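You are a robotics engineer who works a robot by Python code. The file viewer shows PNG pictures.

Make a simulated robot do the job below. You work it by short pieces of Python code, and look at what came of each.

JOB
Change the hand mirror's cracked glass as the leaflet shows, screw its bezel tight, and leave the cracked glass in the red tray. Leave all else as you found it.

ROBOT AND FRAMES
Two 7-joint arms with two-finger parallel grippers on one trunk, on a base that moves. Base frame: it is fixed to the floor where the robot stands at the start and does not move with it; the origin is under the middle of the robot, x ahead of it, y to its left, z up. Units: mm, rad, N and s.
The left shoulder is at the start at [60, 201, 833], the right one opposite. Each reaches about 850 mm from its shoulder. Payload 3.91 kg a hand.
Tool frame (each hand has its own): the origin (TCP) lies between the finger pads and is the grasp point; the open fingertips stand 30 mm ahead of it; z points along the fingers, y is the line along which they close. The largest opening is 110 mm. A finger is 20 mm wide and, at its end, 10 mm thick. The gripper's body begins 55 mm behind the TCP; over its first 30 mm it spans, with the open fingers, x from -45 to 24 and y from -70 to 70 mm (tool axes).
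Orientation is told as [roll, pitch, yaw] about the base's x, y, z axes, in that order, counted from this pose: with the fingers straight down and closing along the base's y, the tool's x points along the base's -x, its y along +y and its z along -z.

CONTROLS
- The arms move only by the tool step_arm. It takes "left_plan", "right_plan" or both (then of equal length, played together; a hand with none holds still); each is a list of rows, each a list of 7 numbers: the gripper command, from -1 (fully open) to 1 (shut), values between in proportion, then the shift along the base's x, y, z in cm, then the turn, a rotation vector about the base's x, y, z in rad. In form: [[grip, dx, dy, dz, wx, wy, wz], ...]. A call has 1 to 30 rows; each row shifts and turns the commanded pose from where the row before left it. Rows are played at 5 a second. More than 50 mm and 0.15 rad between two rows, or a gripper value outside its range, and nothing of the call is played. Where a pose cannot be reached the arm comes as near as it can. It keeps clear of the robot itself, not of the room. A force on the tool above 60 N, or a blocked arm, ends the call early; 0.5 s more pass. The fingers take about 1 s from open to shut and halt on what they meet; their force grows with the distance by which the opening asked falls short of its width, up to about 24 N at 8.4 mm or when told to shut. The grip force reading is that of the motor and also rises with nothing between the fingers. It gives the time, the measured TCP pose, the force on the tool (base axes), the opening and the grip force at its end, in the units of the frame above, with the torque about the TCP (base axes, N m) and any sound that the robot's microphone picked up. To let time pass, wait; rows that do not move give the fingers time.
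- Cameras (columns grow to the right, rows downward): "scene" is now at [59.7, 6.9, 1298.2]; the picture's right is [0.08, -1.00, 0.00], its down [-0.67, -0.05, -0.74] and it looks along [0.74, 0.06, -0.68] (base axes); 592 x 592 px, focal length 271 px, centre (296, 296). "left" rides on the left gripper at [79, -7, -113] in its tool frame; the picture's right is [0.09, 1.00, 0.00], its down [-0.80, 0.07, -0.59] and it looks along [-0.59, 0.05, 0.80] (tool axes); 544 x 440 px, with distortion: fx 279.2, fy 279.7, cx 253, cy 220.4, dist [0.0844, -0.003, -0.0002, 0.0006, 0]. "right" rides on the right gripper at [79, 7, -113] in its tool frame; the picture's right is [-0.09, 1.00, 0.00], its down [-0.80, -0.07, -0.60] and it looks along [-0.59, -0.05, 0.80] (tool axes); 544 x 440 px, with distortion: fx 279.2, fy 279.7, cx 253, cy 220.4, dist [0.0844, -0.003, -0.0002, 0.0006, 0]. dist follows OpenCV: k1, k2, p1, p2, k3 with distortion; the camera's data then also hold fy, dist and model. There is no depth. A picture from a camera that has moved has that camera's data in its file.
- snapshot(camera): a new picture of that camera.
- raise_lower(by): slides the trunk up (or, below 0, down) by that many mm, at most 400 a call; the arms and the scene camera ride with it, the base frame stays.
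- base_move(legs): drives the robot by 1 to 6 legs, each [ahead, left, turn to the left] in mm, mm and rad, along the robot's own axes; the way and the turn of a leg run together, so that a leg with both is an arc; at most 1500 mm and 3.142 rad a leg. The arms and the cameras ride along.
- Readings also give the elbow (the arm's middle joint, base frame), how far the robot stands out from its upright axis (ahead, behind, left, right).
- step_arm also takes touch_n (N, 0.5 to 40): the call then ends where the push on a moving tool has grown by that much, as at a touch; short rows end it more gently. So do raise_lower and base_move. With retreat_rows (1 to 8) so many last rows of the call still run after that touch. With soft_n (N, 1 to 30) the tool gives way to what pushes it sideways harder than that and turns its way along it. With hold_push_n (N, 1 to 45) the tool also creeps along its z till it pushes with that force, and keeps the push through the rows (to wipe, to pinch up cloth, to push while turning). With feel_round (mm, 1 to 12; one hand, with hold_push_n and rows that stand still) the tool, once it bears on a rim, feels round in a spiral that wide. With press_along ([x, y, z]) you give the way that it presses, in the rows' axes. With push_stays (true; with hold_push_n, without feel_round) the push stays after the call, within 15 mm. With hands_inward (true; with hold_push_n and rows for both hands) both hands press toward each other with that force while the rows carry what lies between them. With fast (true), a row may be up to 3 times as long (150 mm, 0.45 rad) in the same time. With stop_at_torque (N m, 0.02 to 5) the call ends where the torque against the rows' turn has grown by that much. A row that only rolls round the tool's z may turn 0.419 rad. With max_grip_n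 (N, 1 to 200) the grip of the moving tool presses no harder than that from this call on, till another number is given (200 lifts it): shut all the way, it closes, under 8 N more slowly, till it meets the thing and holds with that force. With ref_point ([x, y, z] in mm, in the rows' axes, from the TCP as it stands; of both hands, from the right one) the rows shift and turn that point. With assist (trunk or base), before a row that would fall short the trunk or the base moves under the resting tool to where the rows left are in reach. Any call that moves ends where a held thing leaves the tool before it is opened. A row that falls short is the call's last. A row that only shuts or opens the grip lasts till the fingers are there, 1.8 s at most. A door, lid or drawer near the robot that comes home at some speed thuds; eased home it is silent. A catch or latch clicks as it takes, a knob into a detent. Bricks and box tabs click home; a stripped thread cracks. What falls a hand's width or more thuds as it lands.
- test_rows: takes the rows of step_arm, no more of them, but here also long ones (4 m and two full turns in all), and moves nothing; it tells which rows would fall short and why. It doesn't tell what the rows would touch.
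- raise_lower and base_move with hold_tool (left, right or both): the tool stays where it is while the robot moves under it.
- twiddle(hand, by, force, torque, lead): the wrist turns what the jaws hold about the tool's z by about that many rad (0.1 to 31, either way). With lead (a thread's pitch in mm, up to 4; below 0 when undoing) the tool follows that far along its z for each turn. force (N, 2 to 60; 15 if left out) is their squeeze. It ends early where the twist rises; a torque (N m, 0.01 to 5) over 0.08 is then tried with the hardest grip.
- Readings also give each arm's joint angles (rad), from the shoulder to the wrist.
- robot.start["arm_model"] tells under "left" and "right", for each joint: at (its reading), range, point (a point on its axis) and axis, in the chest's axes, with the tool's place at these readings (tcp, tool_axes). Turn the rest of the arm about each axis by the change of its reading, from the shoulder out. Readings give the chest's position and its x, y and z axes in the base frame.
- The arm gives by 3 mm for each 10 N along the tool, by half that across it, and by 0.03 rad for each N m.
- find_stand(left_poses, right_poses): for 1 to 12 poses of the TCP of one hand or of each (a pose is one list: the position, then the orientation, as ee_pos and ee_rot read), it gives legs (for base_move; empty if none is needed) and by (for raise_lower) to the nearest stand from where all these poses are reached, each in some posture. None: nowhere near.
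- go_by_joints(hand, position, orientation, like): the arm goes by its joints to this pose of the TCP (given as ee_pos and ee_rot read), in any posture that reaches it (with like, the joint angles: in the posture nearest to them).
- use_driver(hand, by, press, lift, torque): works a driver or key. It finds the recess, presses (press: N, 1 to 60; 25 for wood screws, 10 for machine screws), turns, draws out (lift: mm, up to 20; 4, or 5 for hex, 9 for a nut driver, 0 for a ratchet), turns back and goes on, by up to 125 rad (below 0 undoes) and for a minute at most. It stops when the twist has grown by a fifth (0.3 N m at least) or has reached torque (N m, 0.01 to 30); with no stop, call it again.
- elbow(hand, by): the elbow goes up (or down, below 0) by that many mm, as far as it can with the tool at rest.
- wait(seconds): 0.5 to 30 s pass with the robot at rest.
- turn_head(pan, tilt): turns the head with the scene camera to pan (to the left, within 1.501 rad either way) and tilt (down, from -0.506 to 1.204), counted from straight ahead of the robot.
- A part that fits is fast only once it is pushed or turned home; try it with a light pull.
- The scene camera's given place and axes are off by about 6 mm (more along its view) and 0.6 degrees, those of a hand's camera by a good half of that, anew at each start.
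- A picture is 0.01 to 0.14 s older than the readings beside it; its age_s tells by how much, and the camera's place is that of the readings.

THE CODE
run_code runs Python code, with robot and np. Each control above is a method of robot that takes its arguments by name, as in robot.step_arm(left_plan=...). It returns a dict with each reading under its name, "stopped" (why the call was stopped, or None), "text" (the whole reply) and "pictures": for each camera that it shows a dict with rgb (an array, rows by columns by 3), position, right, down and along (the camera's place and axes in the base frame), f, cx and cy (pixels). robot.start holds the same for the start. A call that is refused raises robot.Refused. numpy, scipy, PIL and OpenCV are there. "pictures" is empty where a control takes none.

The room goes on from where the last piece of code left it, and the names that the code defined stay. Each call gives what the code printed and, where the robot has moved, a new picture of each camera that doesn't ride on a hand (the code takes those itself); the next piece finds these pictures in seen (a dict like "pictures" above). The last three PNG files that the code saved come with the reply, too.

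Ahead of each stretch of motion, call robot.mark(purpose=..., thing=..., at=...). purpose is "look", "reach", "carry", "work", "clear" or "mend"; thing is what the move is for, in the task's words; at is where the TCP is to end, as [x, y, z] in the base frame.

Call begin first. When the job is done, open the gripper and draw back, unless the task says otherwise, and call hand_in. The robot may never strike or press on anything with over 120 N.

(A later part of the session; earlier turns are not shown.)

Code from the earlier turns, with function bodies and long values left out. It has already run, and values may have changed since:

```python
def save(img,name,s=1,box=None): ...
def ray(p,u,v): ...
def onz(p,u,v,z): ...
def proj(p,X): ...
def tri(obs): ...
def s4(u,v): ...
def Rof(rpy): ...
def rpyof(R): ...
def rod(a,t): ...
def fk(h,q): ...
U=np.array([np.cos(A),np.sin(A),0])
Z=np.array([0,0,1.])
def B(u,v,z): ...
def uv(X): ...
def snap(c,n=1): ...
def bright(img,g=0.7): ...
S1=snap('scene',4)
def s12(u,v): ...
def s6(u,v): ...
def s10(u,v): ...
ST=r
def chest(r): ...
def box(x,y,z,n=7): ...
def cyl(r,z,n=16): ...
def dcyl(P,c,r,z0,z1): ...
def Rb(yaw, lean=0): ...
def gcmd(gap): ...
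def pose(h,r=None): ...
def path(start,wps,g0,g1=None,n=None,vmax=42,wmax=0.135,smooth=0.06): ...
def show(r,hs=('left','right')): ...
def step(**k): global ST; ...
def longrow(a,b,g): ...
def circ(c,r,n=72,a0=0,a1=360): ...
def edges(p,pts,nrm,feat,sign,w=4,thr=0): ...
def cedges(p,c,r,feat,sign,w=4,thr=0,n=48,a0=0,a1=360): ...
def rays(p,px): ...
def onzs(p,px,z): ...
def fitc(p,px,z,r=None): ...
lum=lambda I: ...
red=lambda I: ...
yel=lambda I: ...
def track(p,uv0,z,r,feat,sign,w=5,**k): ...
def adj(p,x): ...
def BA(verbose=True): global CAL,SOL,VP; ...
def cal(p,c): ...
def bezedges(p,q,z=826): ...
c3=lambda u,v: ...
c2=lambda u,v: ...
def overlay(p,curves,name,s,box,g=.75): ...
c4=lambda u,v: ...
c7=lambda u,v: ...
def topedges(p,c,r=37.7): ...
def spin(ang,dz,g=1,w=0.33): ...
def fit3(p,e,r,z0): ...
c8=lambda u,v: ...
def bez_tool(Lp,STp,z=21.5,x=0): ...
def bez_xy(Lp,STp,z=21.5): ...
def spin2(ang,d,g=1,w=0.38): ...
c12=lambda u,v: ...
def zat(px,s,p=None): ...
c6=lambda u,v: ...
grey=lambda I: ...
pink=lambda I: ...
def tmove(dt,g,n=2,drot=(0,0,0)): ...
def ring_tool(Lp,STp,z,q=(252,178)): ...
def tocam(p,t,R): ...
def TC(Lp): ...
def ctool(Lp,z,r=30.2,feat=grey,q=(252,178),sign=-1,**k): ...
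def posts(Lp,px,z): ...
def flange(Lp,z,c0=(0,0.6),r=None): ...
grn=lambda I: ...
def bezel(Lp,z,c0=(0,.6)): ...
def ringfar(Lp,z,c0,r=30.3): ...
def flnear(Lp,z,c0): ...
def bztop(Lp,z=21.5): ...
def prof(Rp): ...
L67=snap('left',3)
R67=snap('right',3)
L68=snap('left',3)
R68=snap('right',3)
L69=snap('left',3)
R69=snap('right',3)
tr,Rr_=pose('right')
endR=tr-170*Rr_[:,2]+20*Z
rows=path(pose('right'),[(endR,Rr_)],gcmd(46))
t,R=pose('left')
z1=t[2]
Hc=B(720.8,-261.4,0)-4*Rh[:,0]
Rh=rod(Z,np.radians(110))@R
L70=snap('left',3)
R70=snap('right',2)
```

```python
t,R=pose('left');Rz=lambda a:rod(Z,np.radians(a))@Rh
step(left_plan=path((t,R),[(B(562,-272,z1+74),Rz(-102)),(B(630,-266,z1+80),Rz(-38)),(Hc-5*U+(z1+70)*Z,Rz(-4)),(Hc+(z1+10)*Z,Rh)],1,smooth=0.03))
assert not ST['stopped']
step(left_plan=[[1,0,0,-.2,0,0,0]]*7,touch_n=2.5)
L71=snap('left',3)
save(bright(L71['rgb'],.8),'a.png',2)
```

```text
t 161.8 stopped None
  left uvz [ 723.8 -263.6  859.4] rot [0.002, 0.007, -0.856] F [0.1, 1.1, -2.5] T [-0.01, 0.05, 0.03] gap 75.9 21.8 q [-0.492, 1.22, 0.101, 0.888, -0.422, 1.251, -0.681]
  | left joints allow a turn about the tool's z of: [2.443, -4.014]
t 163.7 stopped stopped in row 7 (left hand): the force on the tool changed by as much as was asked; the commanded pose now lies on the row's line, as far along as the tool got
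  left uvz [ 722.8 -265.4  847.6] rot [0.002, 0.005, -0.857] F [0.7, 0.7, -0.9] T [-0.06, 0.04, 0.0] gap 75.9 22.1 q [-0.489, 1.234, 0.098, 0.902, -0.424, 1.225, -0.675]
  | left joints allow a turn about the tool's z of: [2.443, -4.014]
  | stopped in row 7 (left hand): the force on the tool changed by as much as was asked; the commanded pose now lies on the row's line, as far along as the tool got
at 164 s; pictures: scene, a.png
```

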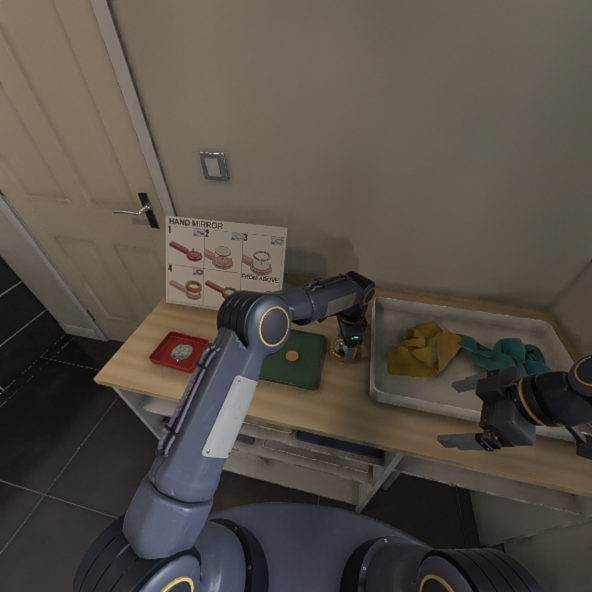

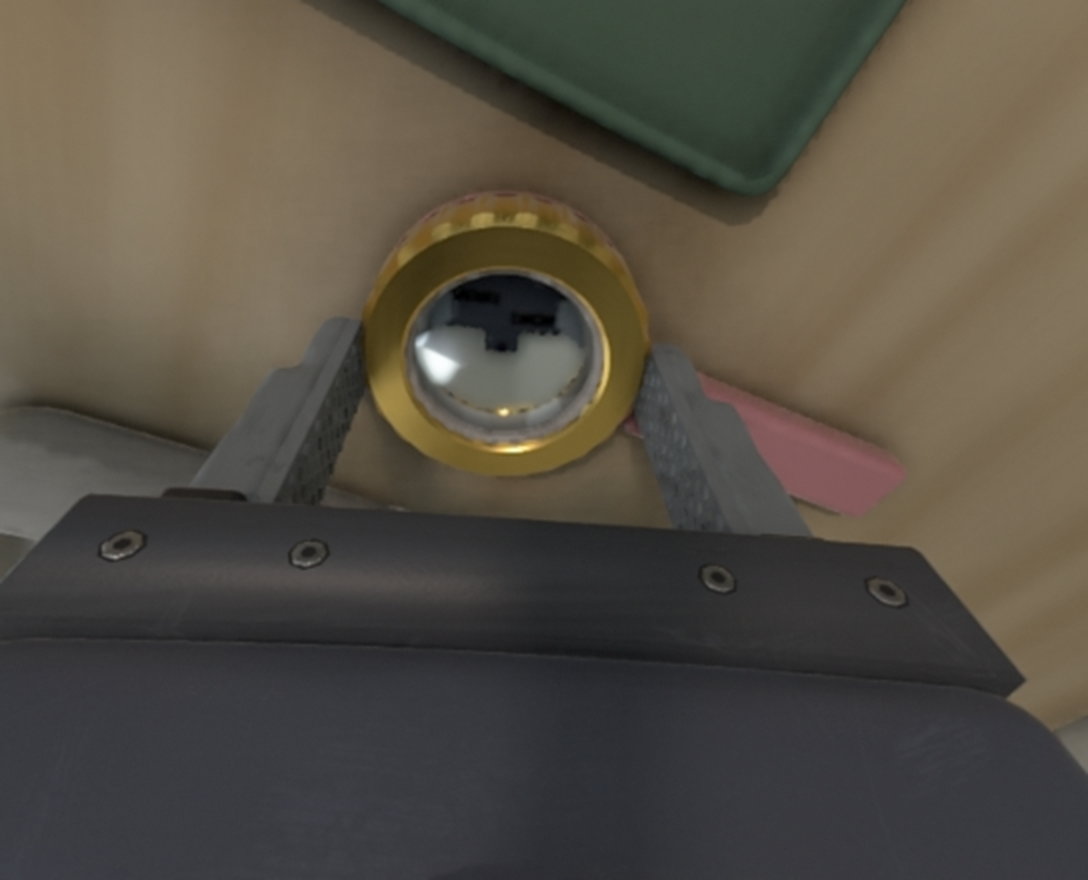

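```python
endL=B(630,-170,1010)
robot.mark(purpose='clear',thing='hand mirror',at=endL.round(0).tolist())
step(left_plan=[[gcmd(90),0,0,0,0,0,0]])
t,R=pose('left')
rows=path((t,R),[(t+50*Z-6*U,R),(endL,Rb(-35))],gcmd(90))
for r_ in rows[2:]: r_[0]=-1
step(left_plan=rows)
S72=snap('scene',4);L72=snap('left',4);R72=snap('right',3)
save(np.vstack([bright(x['rgb'],.7)[290:440,130:590] for x in(S1,S72)]),'a.png',3)
save(bright(L72['rgb'],.8),'b.png',2)
save(bright(R72['rgb'],.8)[::-1,::-1],'c.png',4,(150,160,480,340))
```

```text
t 164.3 stopped None
  left uvz [ 723.3 -264.9  848.4] rot [0.0, 0.008, -0.857] F [-0.6, -0.9, 0.0] T [0.0, 0.01, -0.02] gap 90.3 0.1 q [-0.489, 1.236, 0.098, 0.895, -0.424, 1.23, -0.679]
  | left joints allow a turn about the tool's z of: [2.443, -4.014]
t 166.4 stopped None
  left uvz [ 629.9 -170.3 1009. ] rot [0.0, -0.004, -0.221] F [-0.7, -0.1, 0.5] T [0.02, 0.02, -0.01] gap 109.9 0.0 q [-0.536, 0.665, -0.012, 1.339, -0.3, 1.323, -0.134]
  | left joints allow a turn about the tool's z of: [3.142, -4.014]
at 166 s; pictures: scene, a.png, b.png, c.png
```

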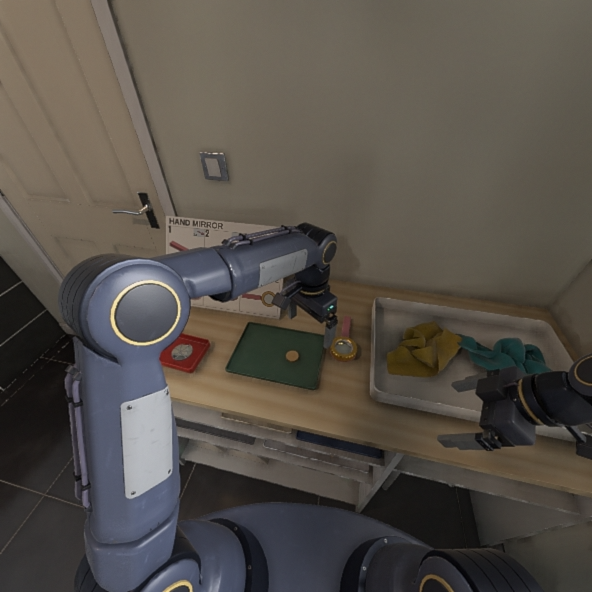

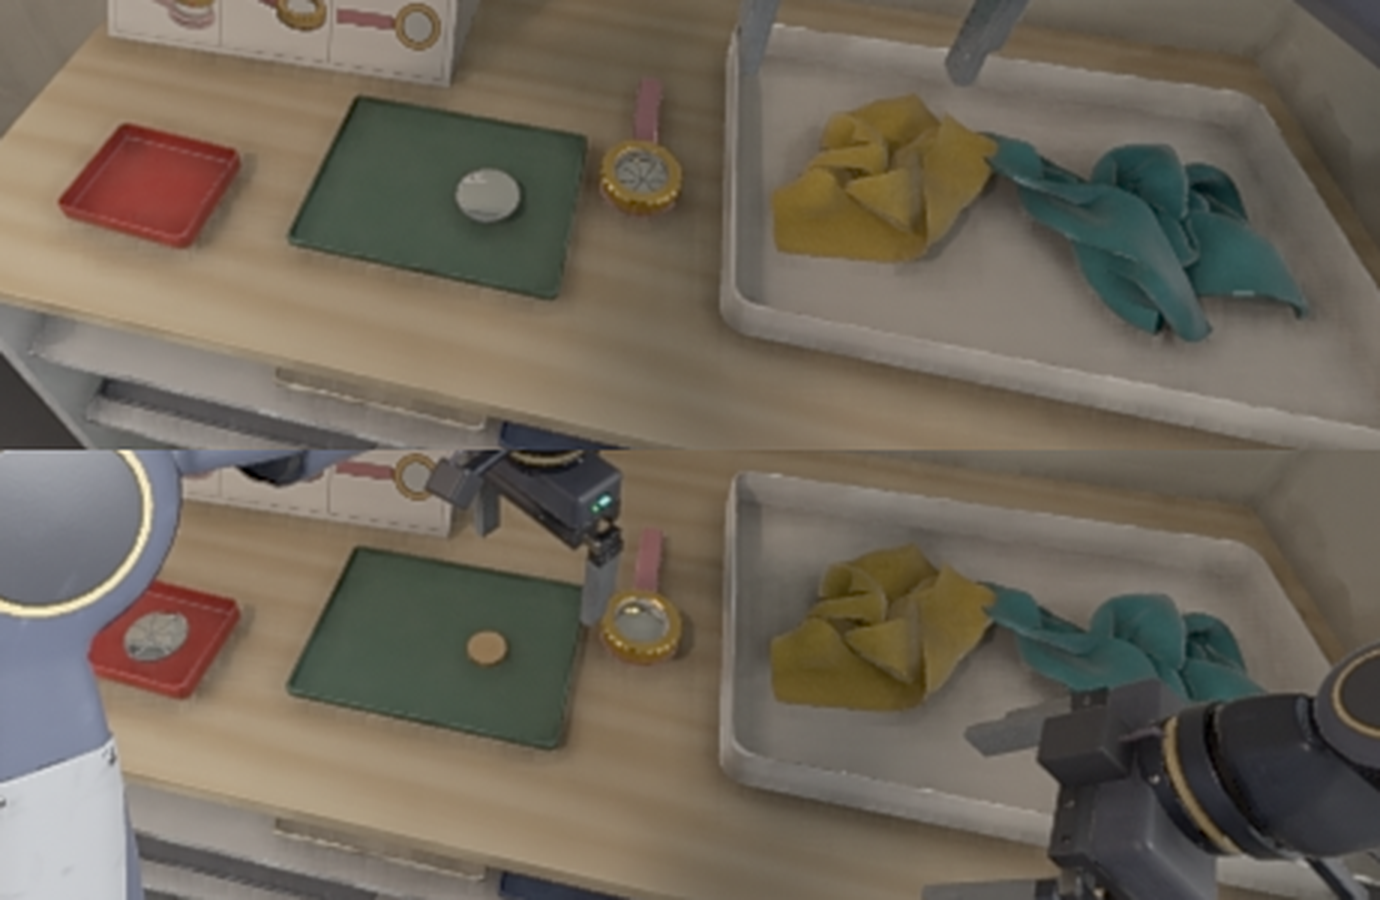

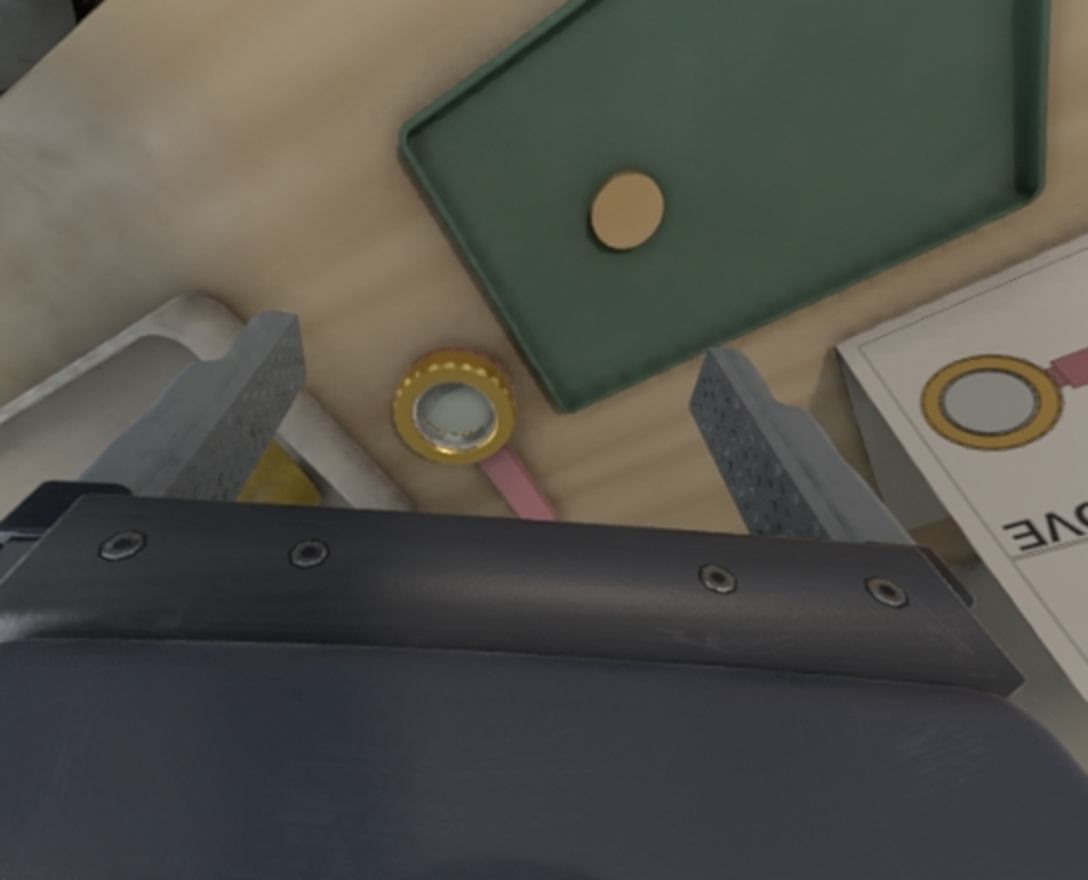

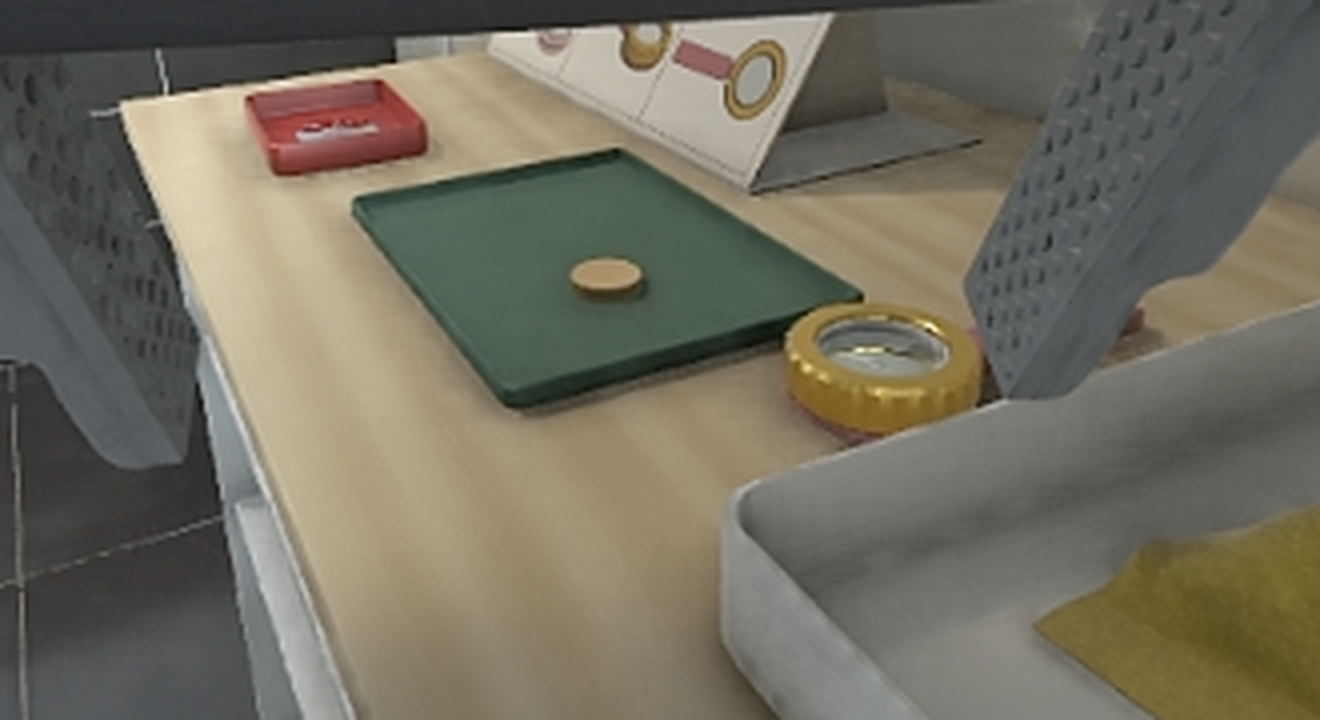

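Request:
hand_in()

```text
Handed in.
```

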